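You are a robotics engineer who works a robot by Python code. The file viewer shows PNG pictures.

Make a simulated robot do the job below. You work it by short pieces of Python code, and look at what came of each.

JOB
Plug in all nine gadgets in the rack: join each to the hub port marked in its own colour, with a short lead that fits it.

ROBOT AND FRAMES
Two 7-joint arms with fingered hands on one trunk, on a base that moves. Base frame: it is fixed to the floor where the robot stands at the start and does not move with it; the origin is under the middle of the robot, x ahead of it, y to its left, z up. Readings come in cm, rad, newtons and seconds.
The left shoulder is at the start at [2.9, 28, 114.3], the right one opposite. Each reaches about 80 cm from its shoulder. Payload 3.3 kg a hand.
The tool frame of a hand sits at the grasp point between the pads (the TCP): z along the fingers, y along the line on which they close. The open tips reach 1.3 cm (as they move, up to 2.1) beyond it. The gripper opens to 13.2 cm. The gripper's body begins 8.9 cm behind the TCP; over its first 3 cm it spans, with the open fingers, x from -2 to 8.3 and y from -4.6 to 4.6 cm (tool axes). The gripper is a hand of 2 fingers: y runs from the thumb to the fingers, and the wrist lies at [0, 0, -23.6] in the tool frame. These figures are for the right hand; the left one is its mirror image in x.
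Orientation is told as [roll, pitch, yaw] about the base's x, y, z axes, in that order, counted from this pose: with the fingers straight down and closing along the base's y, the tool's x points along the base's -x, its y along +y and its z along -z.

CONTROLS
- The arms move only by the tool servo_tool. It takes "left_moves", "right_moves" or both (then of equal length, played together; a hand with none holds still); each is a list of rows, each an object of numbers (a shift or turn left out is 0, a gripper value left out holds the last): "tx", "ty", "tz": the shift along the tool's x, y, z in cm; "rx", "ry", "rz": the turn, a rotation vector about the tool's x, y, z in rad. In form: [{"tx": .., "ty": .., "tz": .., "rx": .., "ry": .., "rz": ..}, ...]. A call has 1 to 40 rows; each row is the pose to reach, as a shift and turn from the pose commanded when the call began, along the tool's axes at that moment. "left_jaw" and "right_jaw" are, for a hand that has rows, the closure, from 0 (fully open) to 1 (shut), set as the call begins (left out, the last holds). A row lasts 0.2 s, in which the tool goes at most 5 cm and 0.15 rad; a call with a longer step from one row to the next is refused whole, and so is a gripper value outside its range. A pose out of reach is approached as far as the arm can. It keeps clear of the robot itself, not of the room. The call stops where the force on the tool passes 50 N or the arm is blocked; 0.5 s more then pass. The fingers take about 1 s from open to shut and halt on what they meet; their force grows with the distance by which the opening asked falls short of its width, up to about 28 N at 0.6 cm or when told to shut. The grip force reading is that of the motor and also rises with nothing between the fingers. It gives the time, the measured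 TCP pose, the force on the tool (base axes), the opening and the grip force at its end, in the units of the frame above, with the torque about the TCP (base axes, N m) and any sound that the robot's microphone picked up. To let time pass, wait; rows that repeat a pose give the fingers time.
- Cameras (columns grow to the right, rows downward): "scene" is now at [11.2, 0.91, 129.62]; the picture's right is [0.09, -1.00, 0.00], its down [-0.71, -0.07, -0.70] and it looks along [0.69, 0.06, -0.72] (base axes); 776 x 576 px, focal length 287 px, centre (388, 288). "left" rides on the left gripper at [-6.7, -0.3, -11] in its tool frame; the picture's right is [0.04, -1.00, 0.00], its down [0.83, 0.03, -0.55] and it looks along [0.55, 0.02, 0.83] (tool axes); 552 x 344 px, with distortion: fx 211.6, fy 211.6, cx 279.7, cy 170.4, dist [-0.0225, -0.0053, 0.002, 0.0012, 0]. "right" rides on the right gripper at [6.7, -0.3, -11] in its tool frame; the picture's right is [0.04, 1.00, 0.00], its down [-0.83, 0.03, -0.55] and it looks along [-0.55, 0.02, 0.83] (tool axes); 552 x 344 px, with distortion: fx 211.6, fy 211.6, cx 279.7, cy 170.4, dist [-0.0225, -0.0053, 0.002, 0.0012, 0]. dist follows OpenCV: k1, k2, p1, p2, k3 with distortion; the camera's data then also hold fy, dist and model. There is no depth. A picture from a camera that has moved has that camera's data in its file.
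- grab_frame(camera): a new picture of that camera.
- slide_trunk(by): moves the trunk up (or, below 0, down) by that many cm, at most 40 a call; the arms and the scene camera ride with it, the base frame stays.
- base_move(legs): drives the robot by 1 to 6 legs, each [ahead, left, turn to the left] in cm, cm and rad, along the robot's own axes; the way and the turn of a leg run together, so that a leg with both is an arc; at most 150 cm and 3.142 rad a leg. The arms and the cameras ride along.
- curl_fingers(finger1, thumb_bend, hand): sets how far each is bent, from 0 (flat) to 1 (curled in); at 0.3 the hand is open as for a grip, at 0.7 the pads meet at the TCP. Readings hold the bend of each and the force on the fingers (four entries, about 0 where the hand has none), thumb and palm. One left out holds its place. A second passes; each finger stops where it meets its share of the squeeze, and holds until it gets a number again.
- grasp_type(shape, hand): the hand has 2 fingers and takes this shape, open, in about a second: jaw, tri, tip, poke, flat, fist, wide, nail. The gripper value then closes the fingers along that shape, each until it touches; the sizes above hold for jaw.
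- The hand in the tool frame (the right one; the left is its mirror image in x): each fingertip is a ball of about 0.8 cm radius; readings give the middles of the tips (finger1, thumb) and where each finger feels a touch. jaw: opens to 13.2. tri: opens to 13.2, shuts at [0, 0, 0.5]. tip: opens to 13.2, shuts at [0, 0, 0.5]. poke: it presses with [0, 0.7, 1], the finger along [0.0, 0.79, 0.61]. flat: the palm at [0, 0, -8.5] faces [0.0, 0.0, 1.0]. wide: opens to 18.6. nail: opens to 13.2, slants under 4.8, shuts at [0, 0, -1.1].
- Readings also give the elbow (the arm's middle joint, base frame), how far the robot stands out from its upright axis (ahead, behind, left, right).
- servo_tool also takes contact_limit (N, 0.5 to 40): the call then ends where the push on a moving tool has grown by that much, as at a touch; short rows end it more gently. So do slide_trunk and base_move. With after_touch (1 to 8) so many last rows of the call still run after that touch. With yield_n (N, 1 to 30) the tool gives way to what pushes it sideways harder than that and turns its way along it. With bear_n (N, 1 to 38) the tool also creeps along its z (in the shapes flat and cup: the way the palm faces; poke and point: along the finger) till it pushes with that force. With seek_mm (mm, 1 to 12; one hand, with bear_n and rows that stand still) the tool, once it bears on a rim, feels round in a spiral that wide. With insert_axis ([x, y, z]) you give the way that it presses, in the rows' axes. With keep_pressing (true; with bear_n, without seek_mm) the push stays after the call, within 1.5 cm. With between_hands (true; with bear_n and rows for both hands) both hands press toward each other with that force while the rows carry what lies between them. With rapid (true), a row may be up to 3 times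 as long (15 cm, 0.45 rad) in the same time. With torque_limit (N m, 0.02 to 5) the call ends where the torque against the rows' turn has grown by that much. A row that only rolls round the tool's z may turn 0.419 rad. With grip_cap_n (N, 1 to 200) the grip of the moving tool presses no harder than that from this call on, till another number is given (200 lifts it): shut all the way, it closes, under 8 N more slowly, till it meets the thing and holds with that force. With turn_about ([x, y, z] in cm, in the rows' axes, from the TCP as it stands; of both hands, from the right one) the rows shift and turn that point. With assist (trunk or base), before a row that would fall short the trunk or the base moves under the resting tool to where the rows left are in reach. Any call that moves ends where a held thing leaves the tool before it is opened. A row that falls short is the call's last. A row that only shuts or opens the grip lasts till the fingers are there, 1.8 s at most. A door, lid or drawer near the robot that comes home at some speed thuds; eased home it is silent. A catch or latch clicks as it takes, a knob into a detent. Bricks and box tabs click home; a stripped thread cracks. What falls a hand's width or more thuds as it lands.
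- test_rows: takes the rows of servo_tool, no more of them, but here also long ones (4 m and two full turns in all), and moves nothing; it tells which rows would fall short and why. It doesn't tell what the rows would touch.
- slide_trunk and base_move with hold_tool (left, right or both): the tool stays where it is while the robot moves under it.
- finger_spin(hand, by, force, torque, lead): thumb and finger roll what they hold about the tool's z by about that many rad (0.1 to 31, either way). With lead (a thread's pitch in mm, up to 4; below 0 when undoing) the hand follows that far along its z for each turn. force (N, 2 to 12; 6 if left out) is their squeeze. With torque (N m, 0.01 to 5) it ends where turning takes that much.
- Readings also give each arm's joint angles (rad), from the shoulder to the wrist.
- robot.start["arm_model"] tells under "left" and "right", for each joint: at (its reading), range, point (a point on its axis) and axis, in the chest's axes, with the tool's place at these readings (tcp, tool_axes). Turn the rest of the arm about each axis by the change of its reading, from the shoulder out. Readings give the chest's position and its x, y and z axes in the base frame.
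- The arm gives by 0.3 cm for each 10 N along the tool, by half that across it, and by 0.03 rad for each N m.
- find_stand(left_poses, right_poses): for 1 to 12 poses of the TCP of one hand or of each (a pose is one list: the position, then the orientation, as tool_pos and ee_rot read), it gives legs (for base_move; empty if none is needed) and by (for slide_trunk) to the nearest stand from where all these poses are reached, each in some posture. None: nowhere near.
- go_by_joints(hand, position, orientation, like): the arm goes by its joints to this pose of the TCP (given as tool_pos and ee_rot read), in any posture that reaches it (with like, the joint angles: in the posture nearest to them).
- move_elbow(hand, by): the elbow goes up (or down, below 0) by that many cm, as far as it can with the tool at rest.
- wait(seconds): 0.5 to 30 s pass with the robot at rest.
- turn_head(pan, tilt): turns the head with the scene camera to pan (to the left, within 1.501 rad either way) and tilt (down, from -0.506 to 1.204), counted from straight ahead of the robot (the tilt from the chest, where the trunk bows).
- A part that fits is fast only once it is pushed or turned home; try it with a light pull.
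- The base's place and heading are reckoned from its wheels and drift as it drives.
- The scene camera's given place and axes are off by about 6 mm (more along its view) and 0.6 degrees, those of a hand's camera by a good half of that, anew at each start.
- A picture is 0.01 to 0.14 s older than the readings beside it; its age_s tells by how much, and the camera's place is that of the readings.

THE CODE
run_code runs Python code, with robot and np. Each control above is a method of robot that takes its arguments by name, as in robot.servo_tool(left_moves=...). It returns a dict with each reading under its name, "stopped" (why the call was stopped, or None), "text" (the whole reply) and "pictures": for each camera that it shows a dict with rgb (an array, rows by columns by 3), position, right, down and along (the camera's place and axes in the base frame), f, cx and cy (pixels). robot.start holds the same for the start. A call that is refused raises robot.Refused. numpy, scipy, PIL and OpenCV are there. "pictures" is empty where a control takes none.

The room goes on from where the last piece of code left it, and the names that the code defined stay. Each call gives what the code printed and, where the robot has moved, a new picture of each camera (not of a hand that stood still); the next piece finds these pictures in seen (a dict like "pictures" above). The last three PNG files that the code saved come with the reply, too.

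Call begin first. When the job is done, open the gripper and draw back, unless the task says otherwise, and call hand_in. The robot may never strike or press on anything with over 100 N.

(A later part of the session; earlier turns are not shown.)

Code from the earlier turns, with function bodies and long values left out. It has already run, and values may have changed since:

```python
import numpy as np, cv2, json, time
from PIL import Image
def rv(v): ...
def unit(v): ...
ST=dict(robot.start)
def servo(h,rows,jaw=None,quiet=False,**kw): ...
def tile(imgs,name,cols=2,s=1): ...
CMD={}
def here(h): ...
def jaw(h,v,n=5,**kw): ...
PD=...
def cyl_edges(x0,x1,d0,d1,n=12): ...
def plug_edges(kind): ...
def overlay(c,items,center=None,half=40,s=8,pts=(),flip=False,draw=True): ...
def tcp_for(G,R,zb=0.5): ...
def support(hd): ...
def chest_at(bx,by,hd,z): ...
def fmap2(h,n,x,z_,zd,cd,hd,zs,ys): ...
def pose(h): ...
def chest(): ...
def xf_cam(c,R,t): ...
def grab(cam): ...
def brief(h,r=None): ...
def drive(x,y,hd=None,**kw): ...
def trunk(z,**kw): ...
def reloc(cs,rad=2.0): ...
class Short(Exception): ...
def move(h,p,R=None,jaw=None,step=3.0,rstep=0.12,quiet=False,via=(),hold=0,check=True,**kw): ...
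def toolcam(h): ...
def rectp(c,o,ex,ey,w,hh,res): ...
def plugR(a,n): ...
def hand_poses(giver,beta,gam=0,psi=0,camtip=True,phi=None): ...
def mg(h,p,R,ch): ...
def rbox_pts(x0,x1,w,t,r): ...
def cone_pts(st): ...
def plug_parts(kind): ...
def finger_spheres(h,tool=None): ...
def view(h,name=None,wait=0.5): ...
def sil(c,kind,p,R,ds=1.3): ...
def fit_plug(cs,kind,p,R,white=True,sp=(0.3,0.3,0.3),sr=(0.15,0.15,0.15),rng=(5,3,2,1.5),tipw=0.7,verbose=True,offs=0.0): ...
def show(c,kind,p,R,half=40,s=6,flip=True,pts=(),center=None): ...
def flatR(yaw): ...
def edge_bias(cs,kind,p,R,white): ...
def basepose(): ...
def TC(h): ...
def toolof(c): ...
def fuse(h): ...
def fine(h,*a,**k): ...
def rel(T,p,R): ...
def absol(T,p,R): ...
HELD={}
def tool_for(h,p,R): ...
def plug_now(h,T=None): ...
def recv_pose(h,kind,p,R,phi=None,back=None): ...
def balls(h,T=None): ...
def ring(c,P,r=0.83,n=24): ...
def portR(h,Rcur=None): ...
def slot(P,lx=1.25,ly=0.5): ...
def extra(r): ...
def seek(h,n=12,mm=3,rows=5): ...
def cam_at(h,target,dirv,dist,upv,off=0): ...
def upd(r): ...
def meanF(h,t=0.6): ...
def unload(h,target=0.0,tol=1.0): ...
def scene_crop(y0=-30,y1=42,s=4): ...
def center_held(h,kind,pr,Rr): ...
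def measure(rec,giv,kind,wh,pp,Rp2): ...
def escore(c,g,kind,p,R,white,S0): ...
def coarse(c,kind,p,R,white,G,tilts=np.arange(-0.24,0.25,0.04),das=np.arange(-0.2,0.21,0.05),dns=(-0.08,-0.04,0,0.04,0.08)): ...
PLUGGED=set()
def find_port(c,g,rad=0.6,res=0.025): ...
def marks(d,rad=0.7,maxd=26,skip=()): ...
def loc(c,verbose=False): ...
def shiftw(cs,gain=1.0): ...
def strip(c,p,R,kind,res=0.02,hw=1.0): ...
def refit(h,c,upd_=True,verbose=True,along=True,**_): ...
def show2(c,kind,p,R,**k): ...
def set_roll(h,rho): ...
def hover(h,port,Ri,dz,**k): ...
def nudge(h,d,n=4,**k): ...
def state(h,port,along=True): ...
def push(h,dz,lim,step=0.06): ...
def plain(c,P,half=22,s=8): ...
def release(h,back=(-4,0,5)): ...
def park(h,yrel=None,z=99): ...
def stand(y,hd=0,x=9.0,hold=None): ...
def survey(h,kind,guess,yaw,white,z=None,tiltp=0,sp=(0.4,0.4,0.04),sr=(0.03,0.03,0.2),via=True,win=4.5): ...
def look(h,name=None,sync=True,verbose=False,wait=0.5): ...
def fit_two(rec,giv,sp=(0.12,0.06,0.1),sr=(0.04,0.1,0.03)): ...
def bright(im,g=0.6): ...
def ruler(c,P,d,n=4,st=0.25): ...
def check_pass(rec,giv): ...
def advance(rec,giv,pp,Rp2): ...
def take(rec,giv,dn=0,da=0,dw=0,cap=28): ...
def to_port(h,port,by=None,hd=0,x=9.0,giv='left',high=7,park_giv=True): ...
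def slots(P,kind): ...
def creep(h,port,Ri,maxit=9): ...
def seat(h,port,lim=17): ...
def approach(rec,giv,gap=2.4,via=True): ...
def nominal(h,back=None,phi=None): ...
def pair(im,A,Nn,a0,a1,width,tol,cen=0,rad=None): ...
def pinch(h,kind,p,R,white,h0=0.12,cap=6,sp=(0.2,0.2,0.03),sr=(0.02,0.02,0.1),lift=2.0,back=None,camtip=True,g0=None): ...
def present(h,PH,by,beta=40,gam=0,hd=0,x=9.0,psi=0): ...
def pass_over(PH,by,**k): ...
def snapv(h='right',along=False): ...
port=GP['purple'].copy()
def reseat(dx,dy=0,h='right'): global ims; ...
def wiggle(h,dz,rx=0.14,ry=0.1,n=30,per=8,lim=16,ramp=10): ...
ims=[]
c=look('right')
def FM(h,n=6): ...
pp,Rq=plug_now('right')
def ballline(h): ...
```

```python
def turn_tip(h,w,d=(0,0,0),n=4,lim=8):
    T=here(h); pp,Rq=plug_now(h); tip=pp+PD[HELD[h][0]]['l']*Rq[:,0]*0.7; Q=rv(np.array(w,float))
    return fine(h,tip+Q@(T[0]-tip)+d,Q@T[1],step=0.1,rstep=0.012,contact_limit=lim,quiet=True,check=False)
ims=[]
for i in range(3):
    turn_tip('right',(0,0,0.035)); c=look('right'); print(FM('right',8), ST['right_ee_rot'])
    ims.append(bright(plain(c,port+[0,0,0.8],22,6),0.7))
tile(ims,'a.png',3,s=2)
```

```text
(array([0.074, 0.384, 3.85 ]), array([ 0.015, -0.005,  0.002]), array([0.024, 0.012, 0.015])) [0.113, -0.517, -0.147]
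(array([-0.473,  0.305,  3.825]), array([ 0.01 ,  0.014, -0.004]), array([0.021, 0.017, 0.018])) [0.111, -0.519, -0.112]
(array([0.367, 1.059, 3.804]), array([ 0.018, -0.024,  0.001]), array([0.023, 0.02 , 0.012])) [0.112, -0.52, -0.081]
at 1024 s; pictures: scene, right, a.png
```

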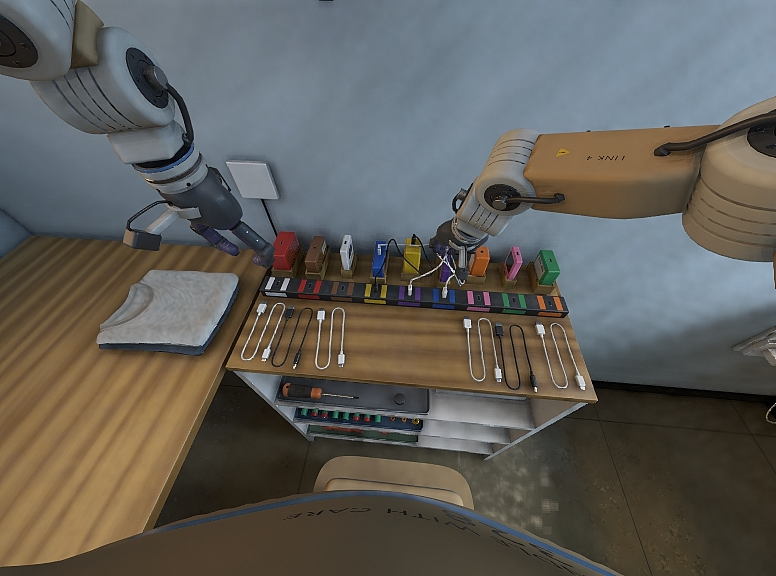

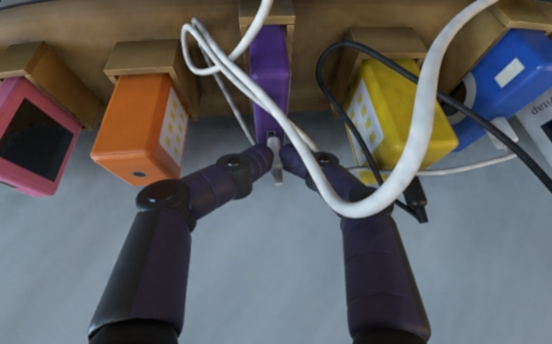

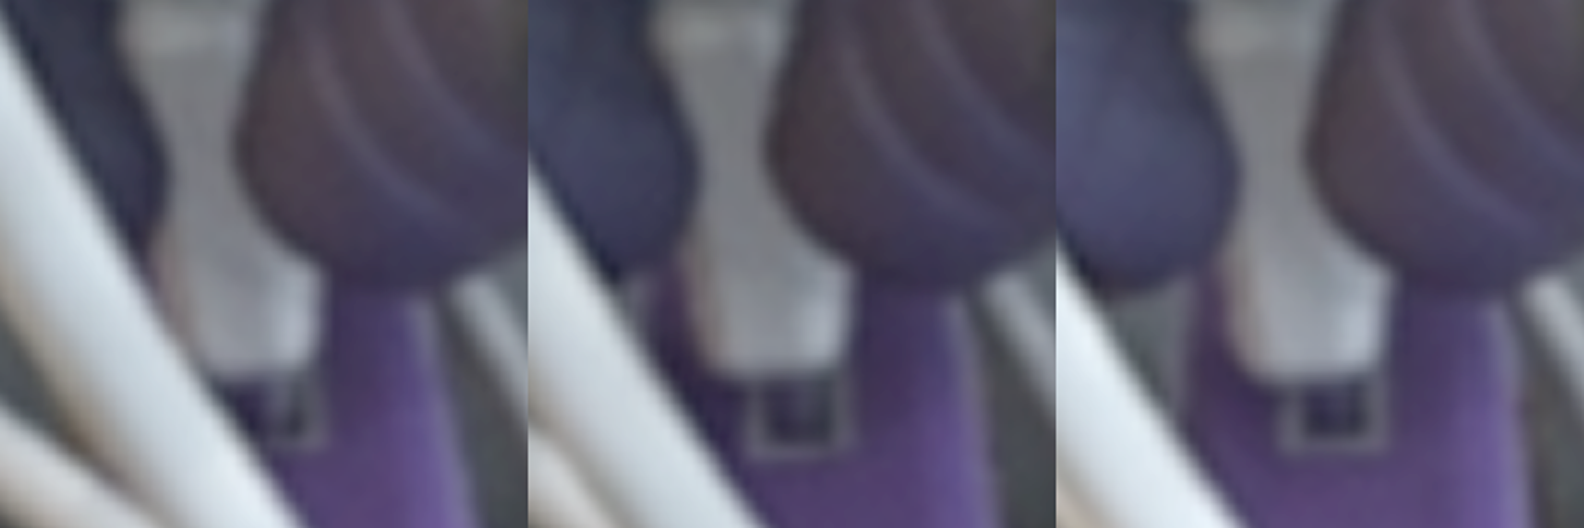

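```python
SKIP=set()
def avglook(h,n=4):
    cs=[look(h) for i in range(n)]; c=dict(cs[-1]); c['rgb']=np.mean([k['rgb'] for k in cs],0).astype(np.uint8); return c
c=avglook('right'); print(c['nm'],'cam-port',c['position']-port)
p3,R3=refit('right',c,upd_=False)
vl=[port+[-0.575,s,z] for z in np.arange(0.4,2.4,0.2) for s in(-0.31,0.31)]
tile([bright(plain(c,port+[0,0,1.3],30,14),0.7),bright(overlay(c,[('C',p3,R3)],center=port+[0,0,1.3],half=30,s=14,flip=True,draw=False,pts=list(slots(port,'C'))+vl),0.7)],'a.png',2)
```

```text
1 cam-port [-10.877  -0.267   7.772]
refit front 64 w0.80 relief 48 w0.50 a [ 0.012 -0.053 -0.999] ball [-1.166  0.    -0.156]
at 1026 s; pictures: scene, a.png
```

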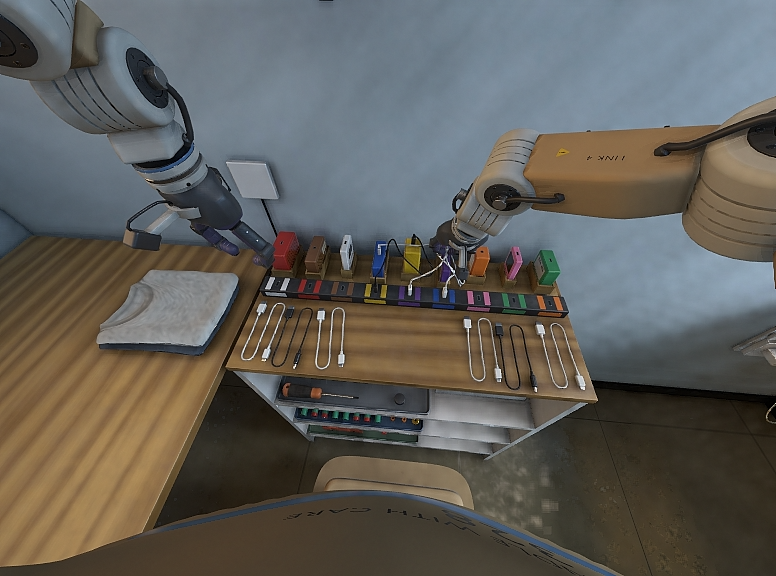

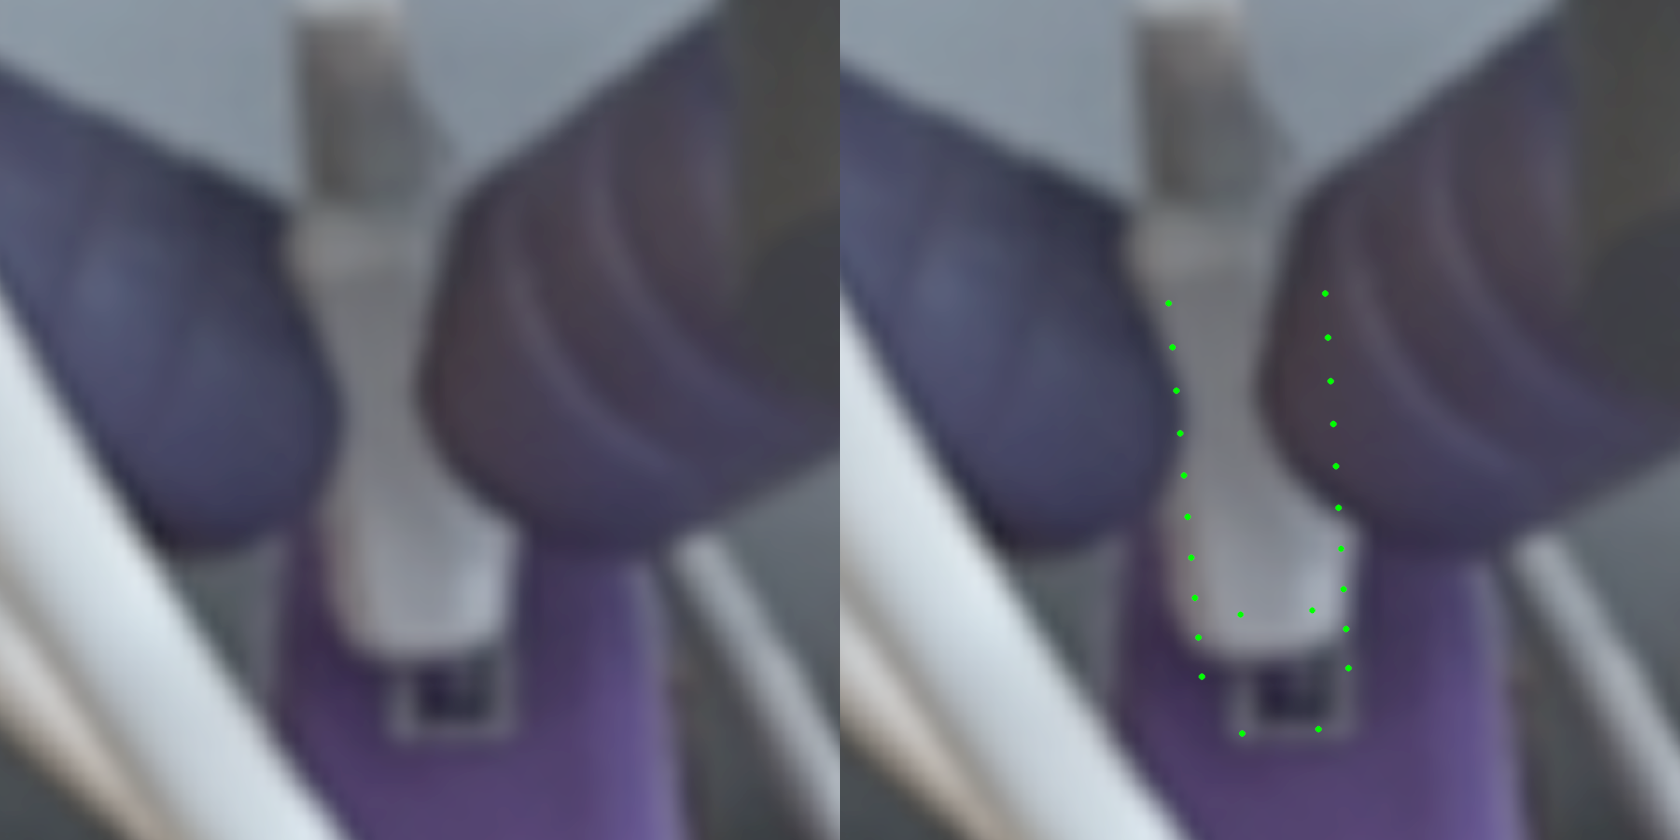

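```python
turn_tip('right',(0.07,0,-0.02),d=(0,-0.03,0))
c=avglook('right'); print(FM('right',5),c['nm'])
p3,R3=refit('right',c,upd_=False)
tile([bright(plain(c,port+[0,0,1.3],30,14),0.7),bright(overlay(c,[('C',p3,R3)],center=port+[0,0,1.3],half=30,s=14,flip=True,draw=False,pts=list(slots(port,'C'))+vl),0.7)],'a.png',2)
```

```text
(array([1.312, 0.546, 2.442]), array([ 0.002, -0.028,  0.002]), array([0.023, 0.019, 0.012])) 0
refit front 68 w0.80 relief 49 w0.50 a [ 0.011  0.013 -1.   ] ball [-1.126  0.    -0.16 ]
at 1032 s; pictures: scene, right, a.png
```

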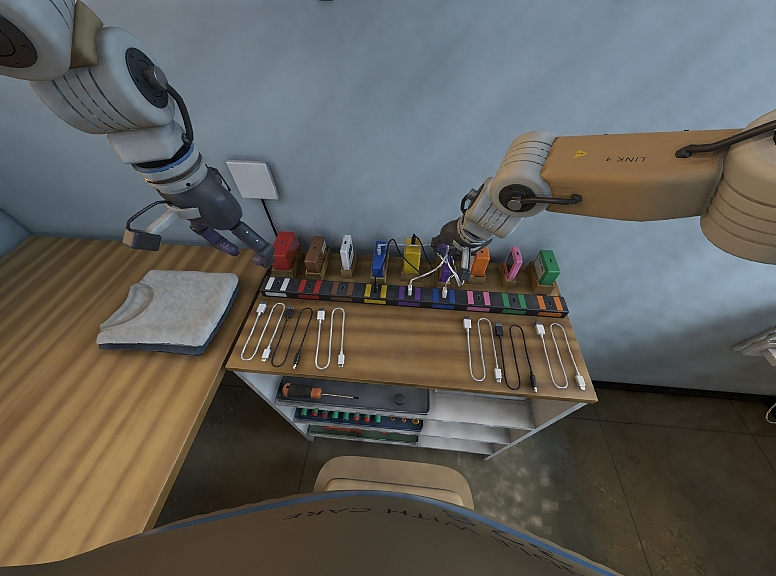

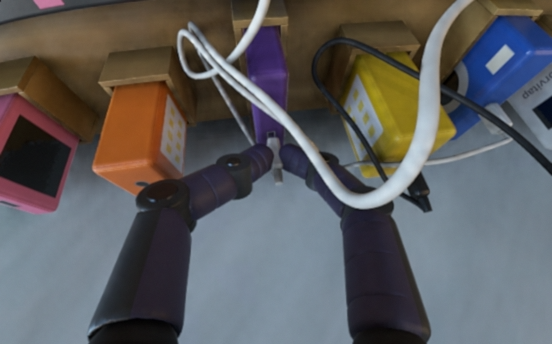

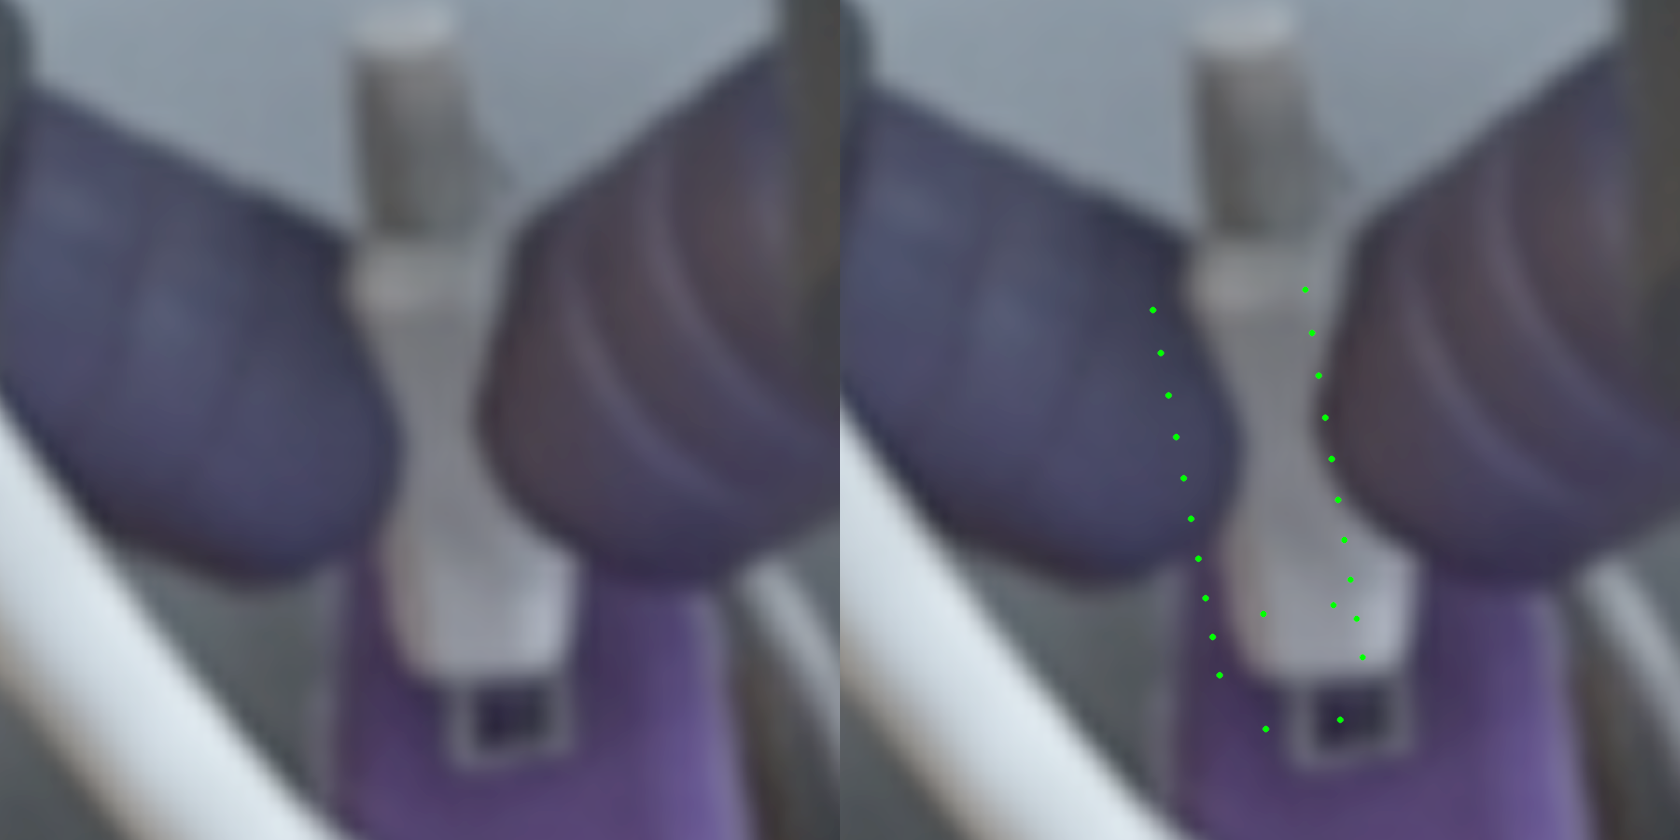

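```python
ims=[]; SKIP={'purple'}
nudge('right',np.array([0.08,0.02,0]))
r=push('right',0.8,16,0.06); c=look('right'); print(FM('right',4),pose('right')[0])
ims.append(bright(plain(c,port+[0,0,0.8],22,6),0.7))
tile(ims,'a.png',3,s=2)
```

```text
['heard: snap'] end [-2.8, -0.2, 10.6]
(array([-2.583, -0.663, 10.297]), array([ 0.01 , -0.01 ,  0.003]), array([0.016, 0.007, 0.026])) [67.332 -1.556 84.544]
at 1039 s; pictures: scene, right, a.png
```

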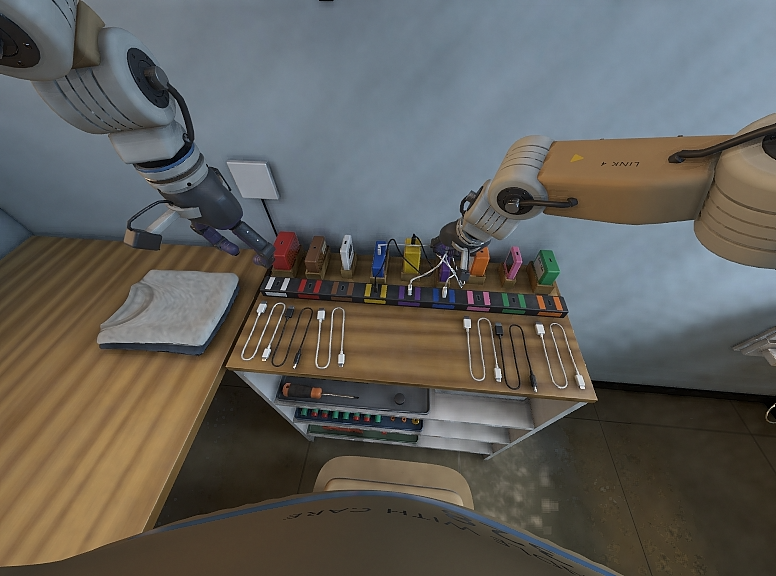

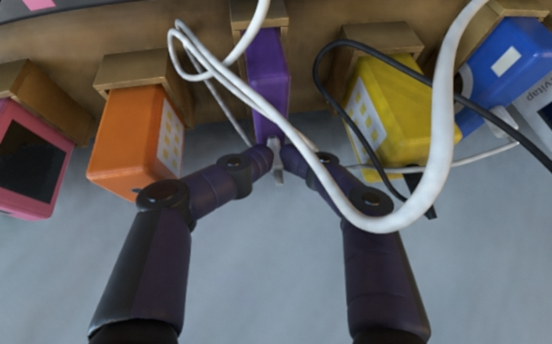

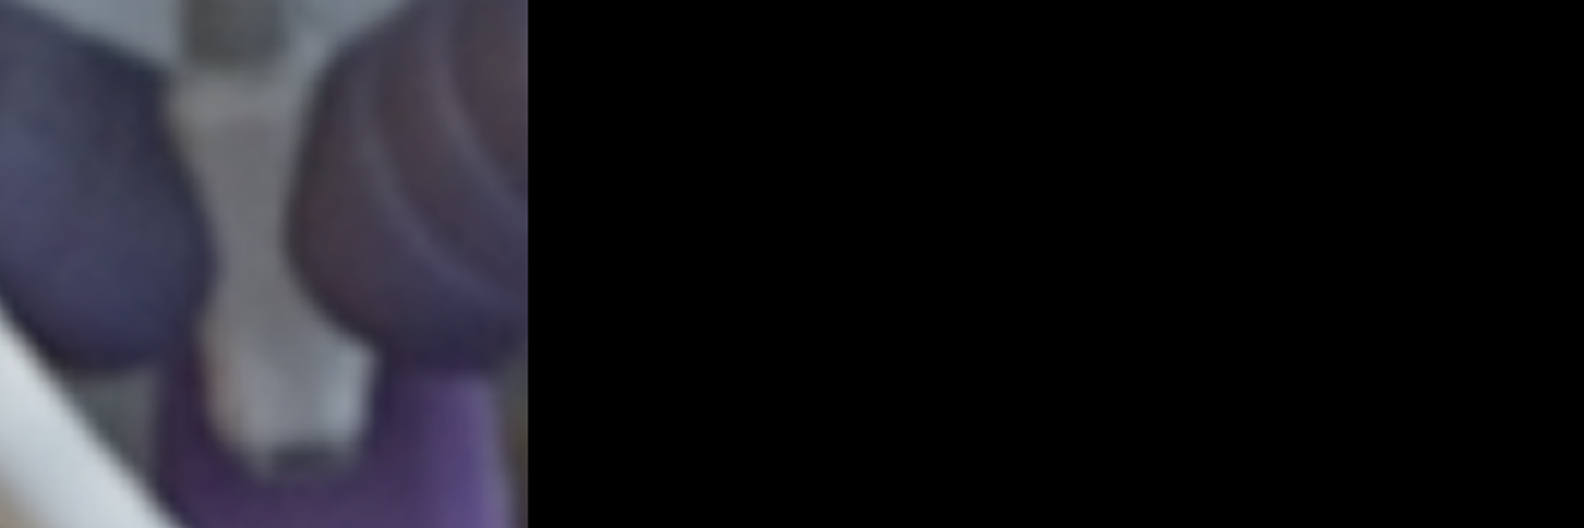

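```python
ims=[]
nudge('right',np.array([-0.1,0,0]))
r=push('right',0.3,9,0.05); c=look('right'); print(ST['right_mean force'],pose('right')[0])
ims.append(bright(plain(c,port+[0,0,0.8],22,6),0.7))
unload('right',1.0,1.0); c=look('right'); print(ST['right_mean force'],pose('right')[0]); ims.append(bright(plain(c,port+[0,0,0.8],22,6),0.7))
tile(ims,'a.png',3,s=2)
```

```text
[] end [-2.7, 0.4, 14.2]
[-2.63, -0.14, 14.88] [67.222 -1.696 84.404]
[1.26, 0.36, 2.08] [67.062 -1.617 84.624]
at 1045 s; pictures: scene, a.png
```

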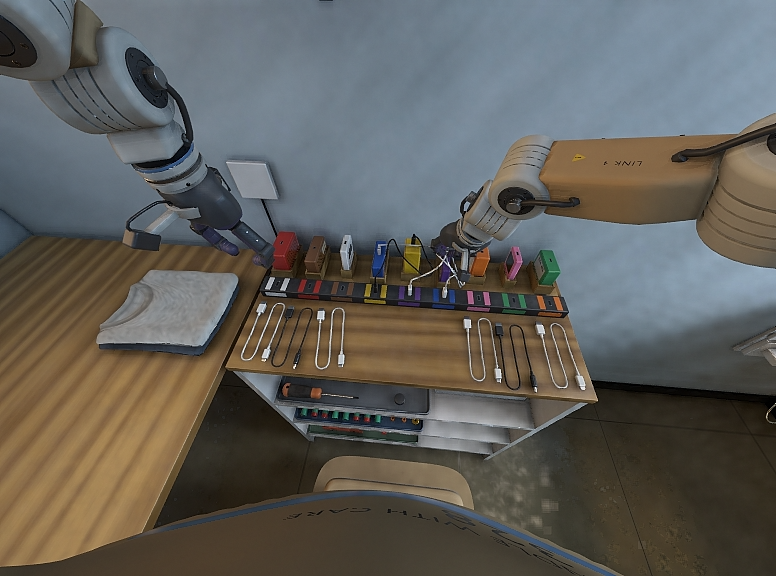

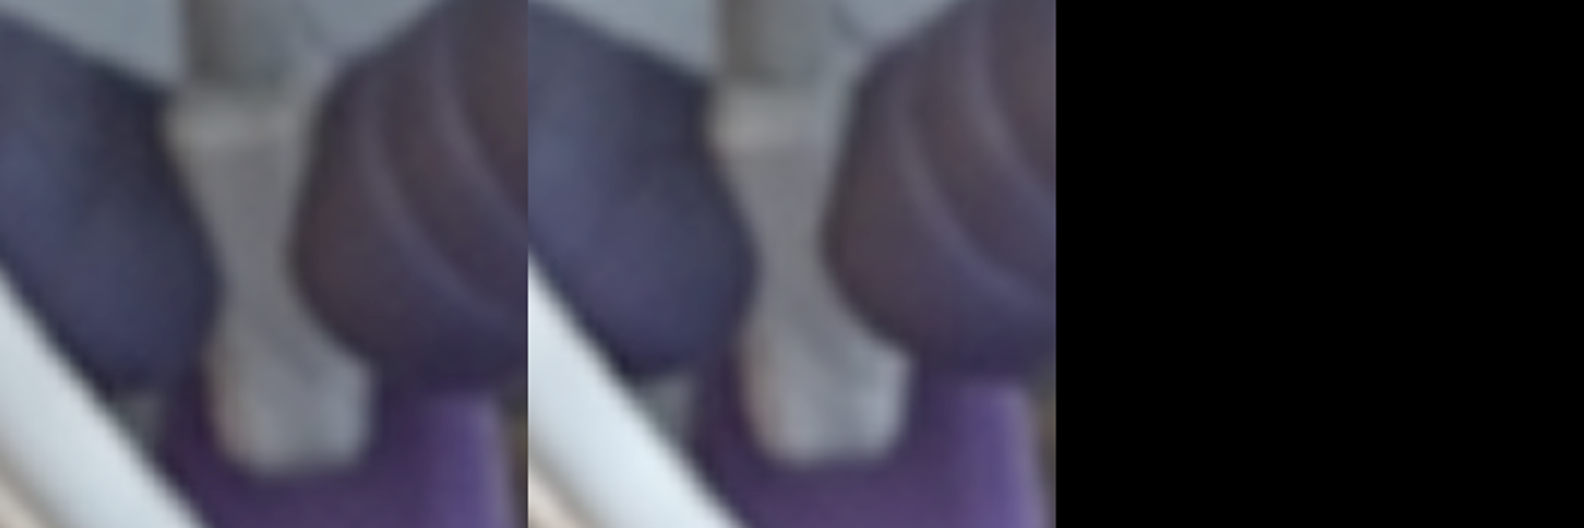

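```python
release('right',back=(-1.5,0,8)); PLUGGED.add('purple'); SKIP=set()
park('right')
Image.fromarray(scene_crop(-30,42,4)).save('b.png')
```

```text
right pos [63.5  -1.95 94.47] rot [ 0.188 -0.51  -0.13 ] F [0.1, 0.1, 0.3] gap 2.22 grip 0.1 q [ 1.94  0.18 -1.91  1.52 -1.06 -0.14  1.42] | stop: None
at 1056 s; pictures: scene, right, b.png
```

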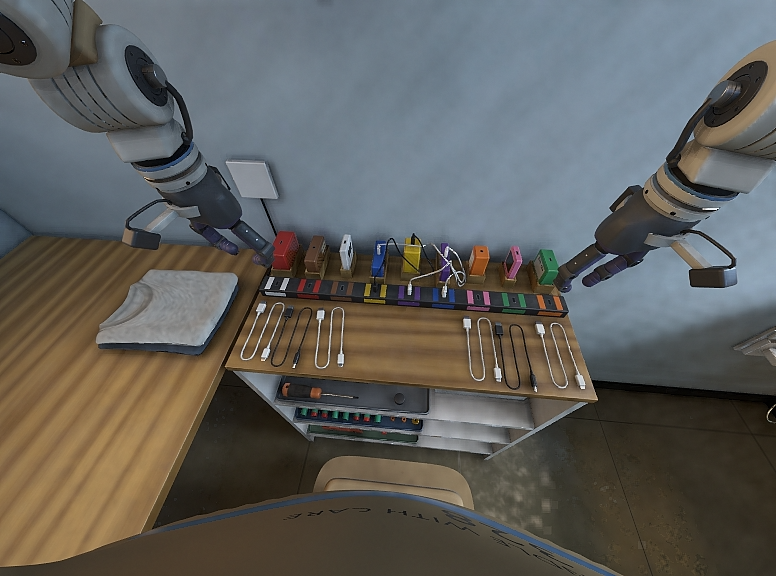

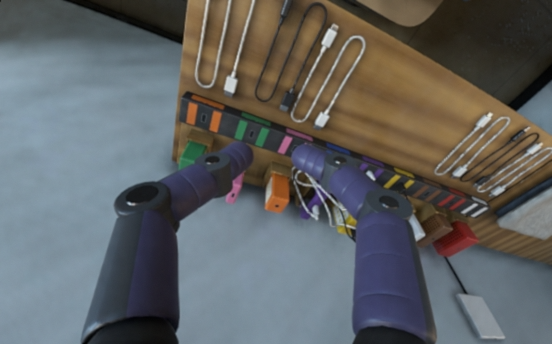

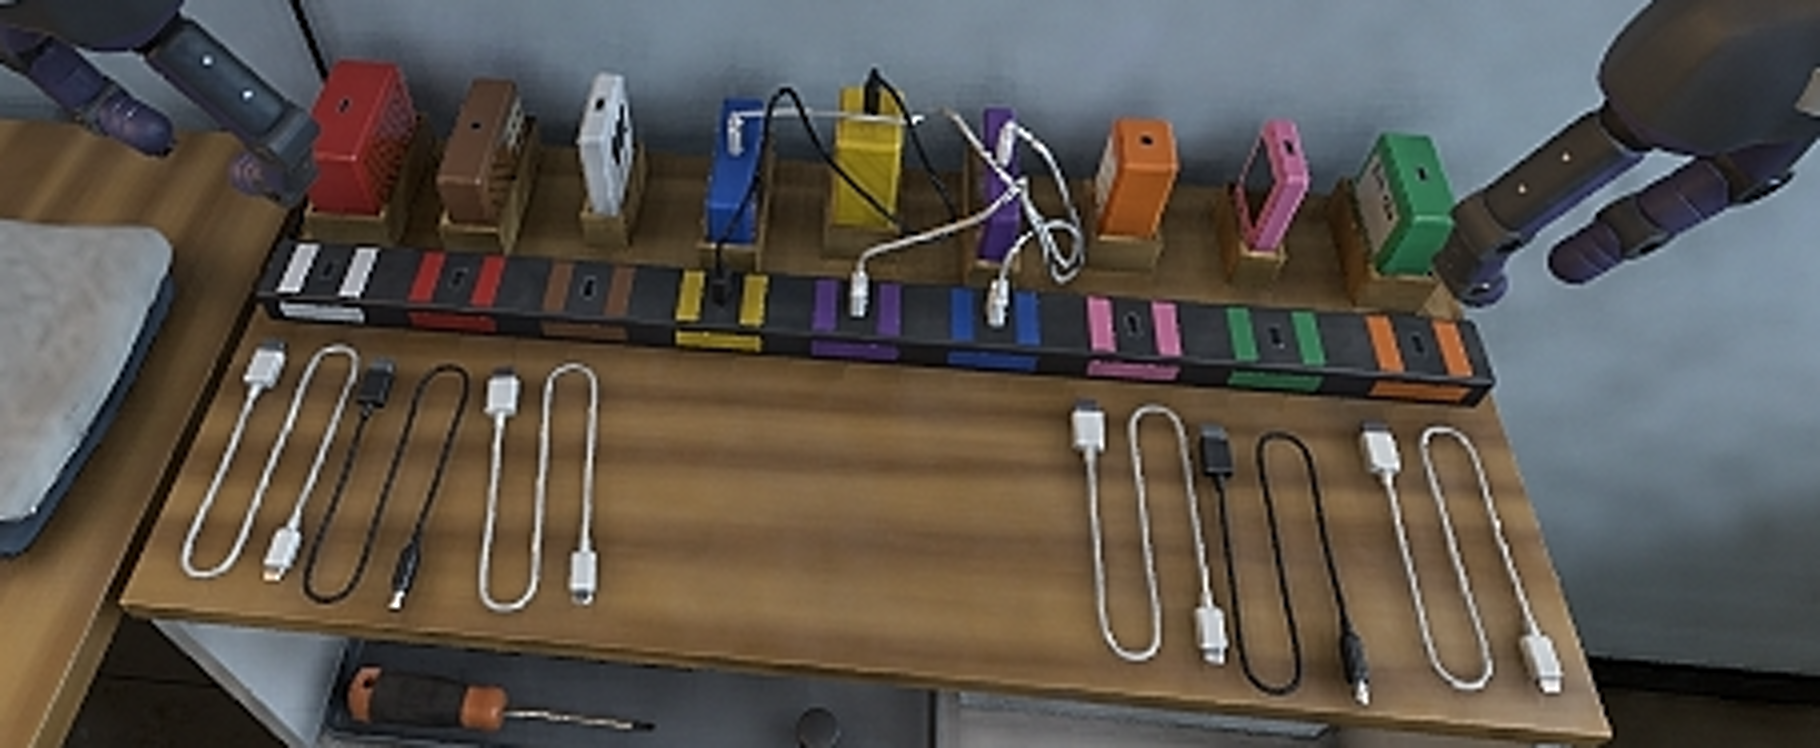

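```python
stand(-16.5)
pp,Rp=survey('left','A',(54.8,-6.5),0,True)
```

```text
base [  9.221 -16.401   0.001] None
drift [0. 0. 0.] 0
left pos [54.33 -6.44 79.84] rot [-0.003  0.001 -0.001] F [0.1, 0.4, 0.5] gap 2.08 grip 0.0 q [ 1.77 -0.06 -2.22  1.2  -1.    0.38 -1.82] | stop: None
fit A p [54.835 -6.453 76.433] a [ 1.    -0.027  0.009] n [-0.01  -0.013  1.   ] d [ 0.035  0.047  0.008  0.013 -0.009 -0.027] pts [88] rms 0.3 offs
at 1074 s; pictures: scene, right, left, a.png
```

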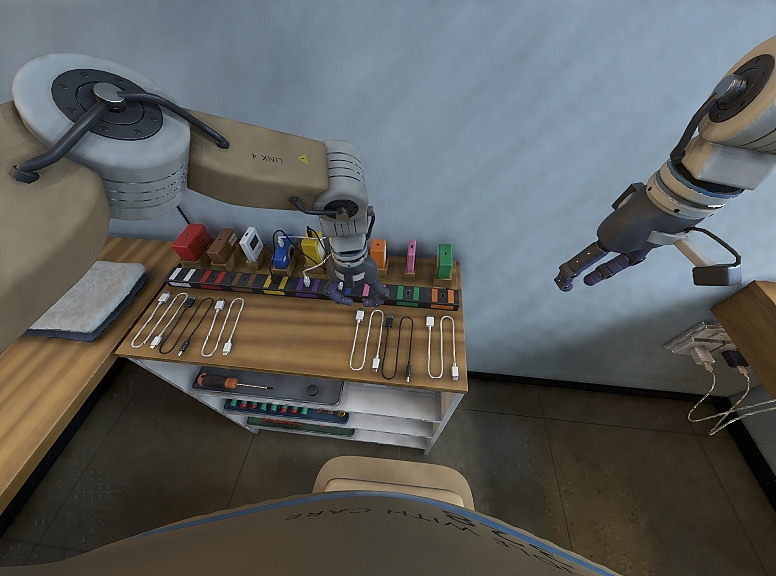

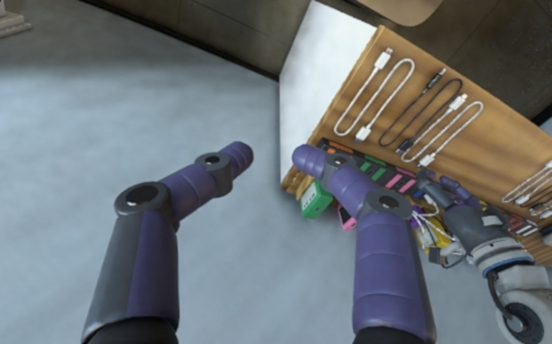

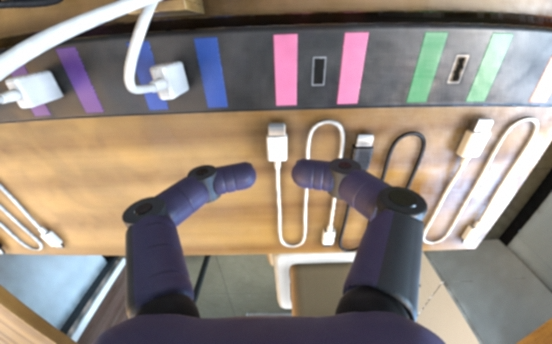

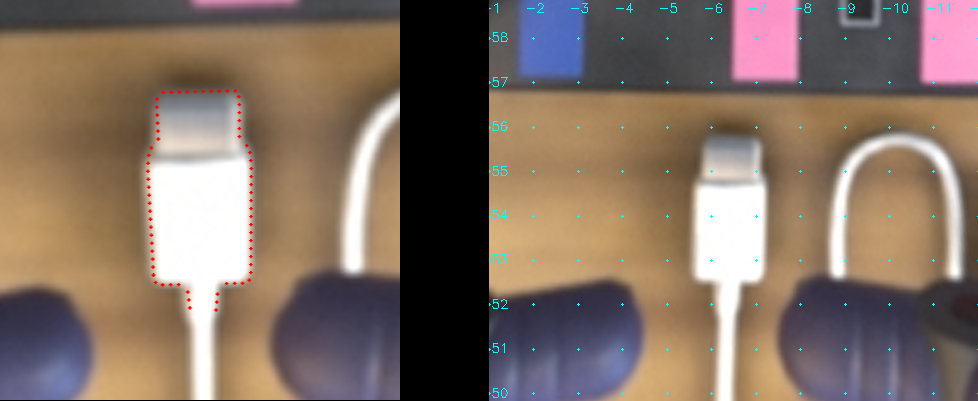

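```python
pinch('left','A',pp,Rp,True,h0=0.18)
```

```text
before closing [-0.517  0.086 -0.462] tcp z 75.96
held [-0.595 -0.132 -0.452] [-0.997  0.005 -0.081] gap 1.05 [4.6, 0.0, 0.0, 0.0, 4.6, 0.0] [[0.02, 0.7, -0.36], [0.1, -0.89, -0.54]]
at 1081 s; pictures: scene, left, a.png
```

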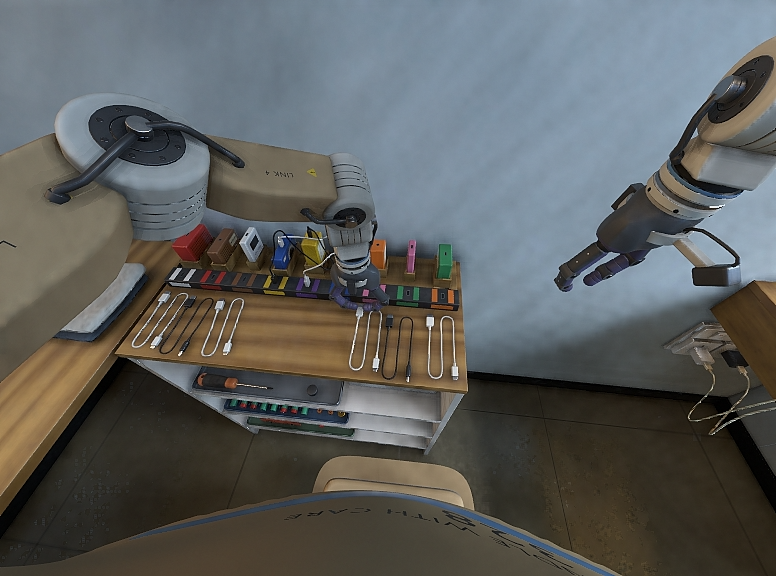

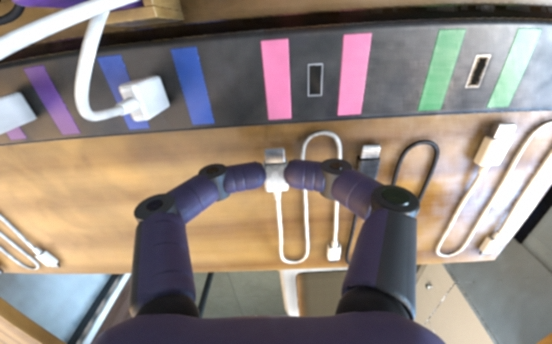

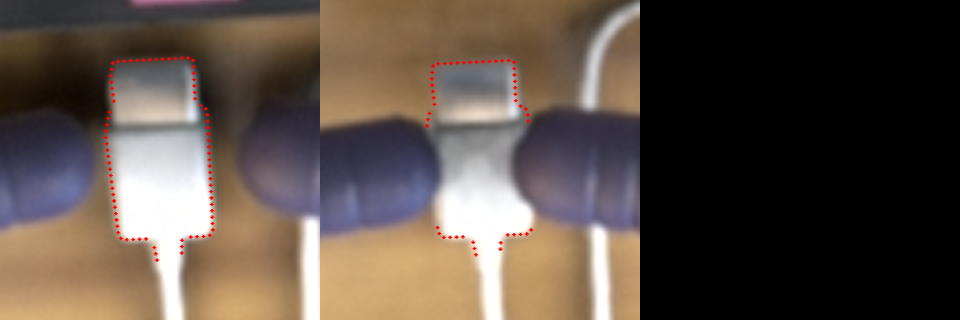

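```python
try:
    pass_over((50,1,89),7.5)
except Short as e: print('Short',e)
```

```text
base [ 8.889  7.879 -0.   ] None
left pos [49.73  0.7  89.23] rot [-0.012  0.958  1.555] F [0.1, -0.1, -1.0] gap 0.92 grip 6.2 q [ 1.4   0.34 -1.61  1.57 -0.56  0.16 -0.38] | stop: None
ball mid in plug frame [-1.575 -0.239 -0.231]
at 1099 s; pictures: scene, right, left, a.png
```

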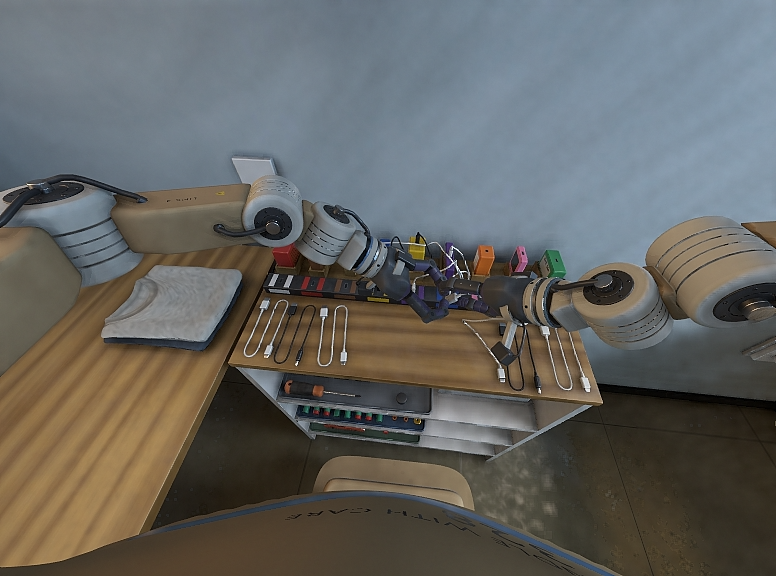

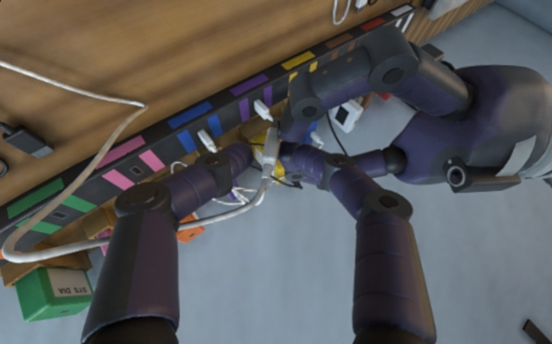

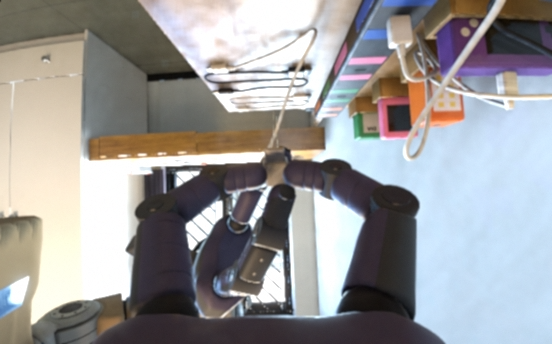

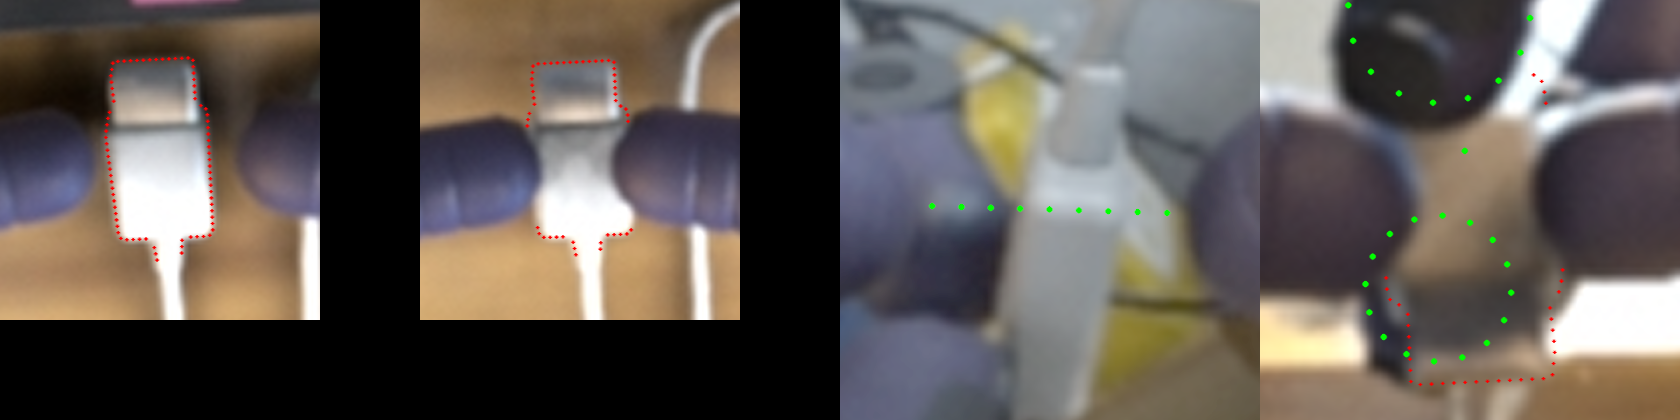

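```python
take('right','left',dn=-0.15,da=0.04,dw=-0.27)
```

```text
closed [0.1, 0.0, 0.0, 0.0, 5.7, 0.0] [[-0.26, 0.83, 1.38], [-0.05, -0.37, 0.53]]
Traceback (most recent call last):
  File "code141", line 1, in <module>
    take('right','left',dn=-0.15,da=0.04,dw=-0.27)
    ~~~~^^^^^^^^^^^^^^^^^^^^^^^^^^^^^^^^^^^^^^^^^^
  File "code87", line 6, in take
    if min(ST[rec+'_finger forces'][0],ST[rec+'_finger forces'][4])<3: raise Exception('no grip')
                                                                       ^^^^^^^^^^^^^^^^^^^^^^^^^^
Exception: no grip
at 1103 s; pictures: scene, right
```

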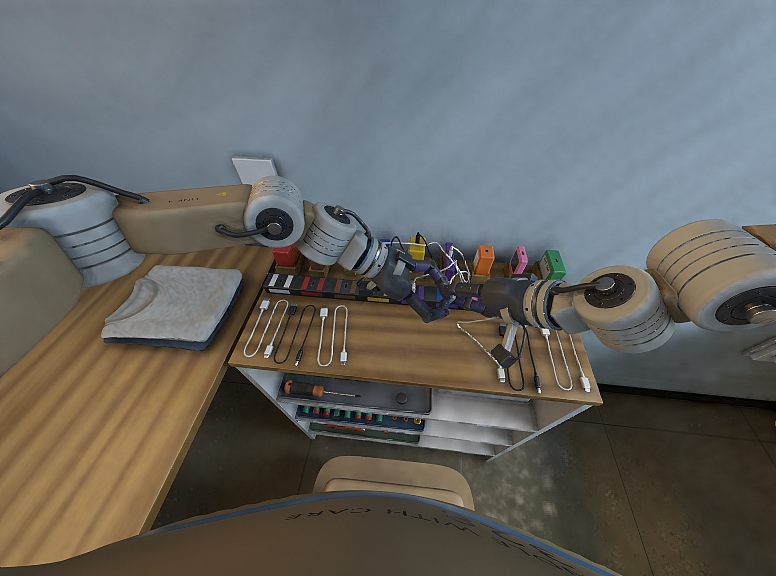

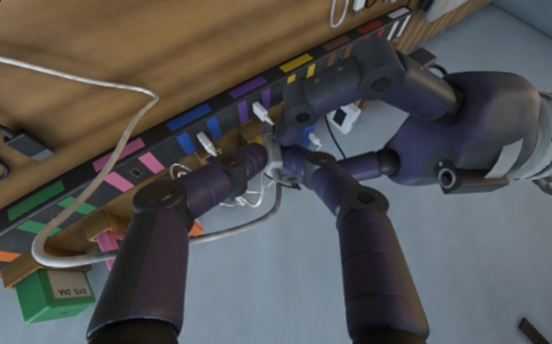

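```python
check_pass('right','left')
for h in ('right','left'): print(h,ST[h+'_finger_gap'],ST[h+'_finger forces'],ST.get(h+'_touch'),ST[h+'_fingertips'],ST[h+'_mean force'])
```

```text
ball mid in plug frame [-1.491  0.068 -0.061]
right 0.01 [0.1, 0.0, 0.0, 0.0, 5.8, 0.0] [[-0.32, 0.72, 1.26], [-0.04, -0.43, 0.63]] [[0.06, 0.95, 0.73], [0.04, -0.98, 0.37]] [-2.88, 1.78, 5.23]
left 0.75 [2.7, 0.0, 0.1, 0.1, 0.1, 0.1] [[0.28, 0.44, -0.48], [0.18, -1.03, -1.08]] [[0.01, 1.06, -1.04], [-0.05, -1.53, -0.99]] [2.86, -1.49, -4.85]
at 1104 s; pictures: scene, a.png
```

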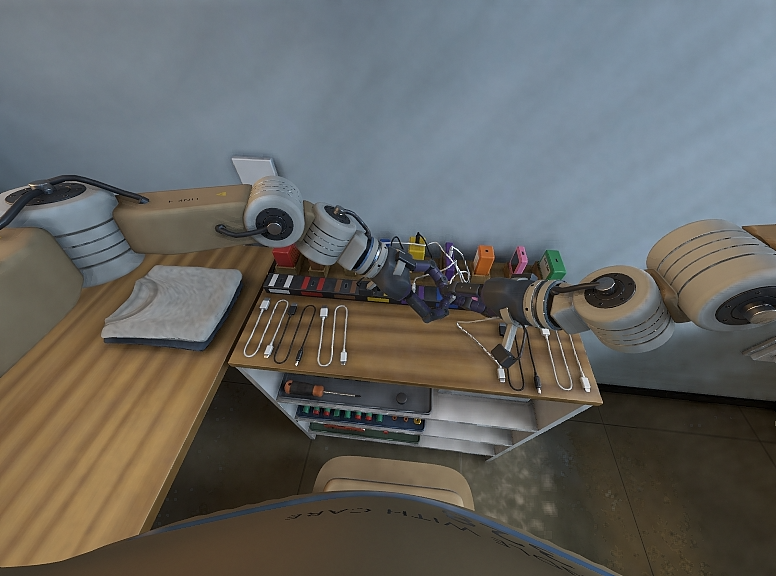

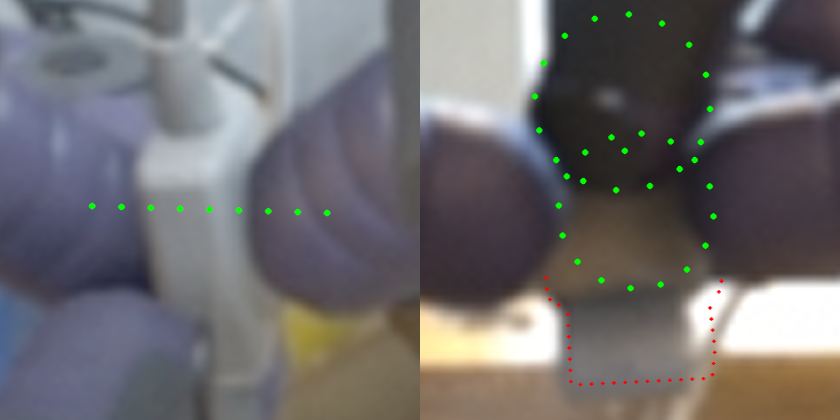

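```python
def ff():
    for h in ('right','left'): print(h,ST[h+'_finger_gap'],ST[h+'_finger forces'],ST.get(h+'_touch'),ST[h+'_fingertips'])
jaw('right',1.0,n=4,grip_cap_n=14,quiet=True); ff()
check_pass('right','left')
```

```text
right 0.01 [16.8, 0.1, 0.0, 0.0, 10.8, 0.0] [[-0.18, 0.57, 0.98], [0.03, -0.38, 0.54]] [[-0.05, 0.86, 0.75], [0.04, -0.98, 0.37]]
left 0.75 [3.0, 0.0, 0.0, 0.1, 0.0, 0.0] [[0.3, 0.61, -0.51], [0.16, -1.08, -1.08]] [[0.01, 1.06, -1.04], [-0.05, -1.53, -0.99]]
ball mid in plug frame [-1.474  0.077 -0.086]
at 1106 s; pictures: scene, a.png
```

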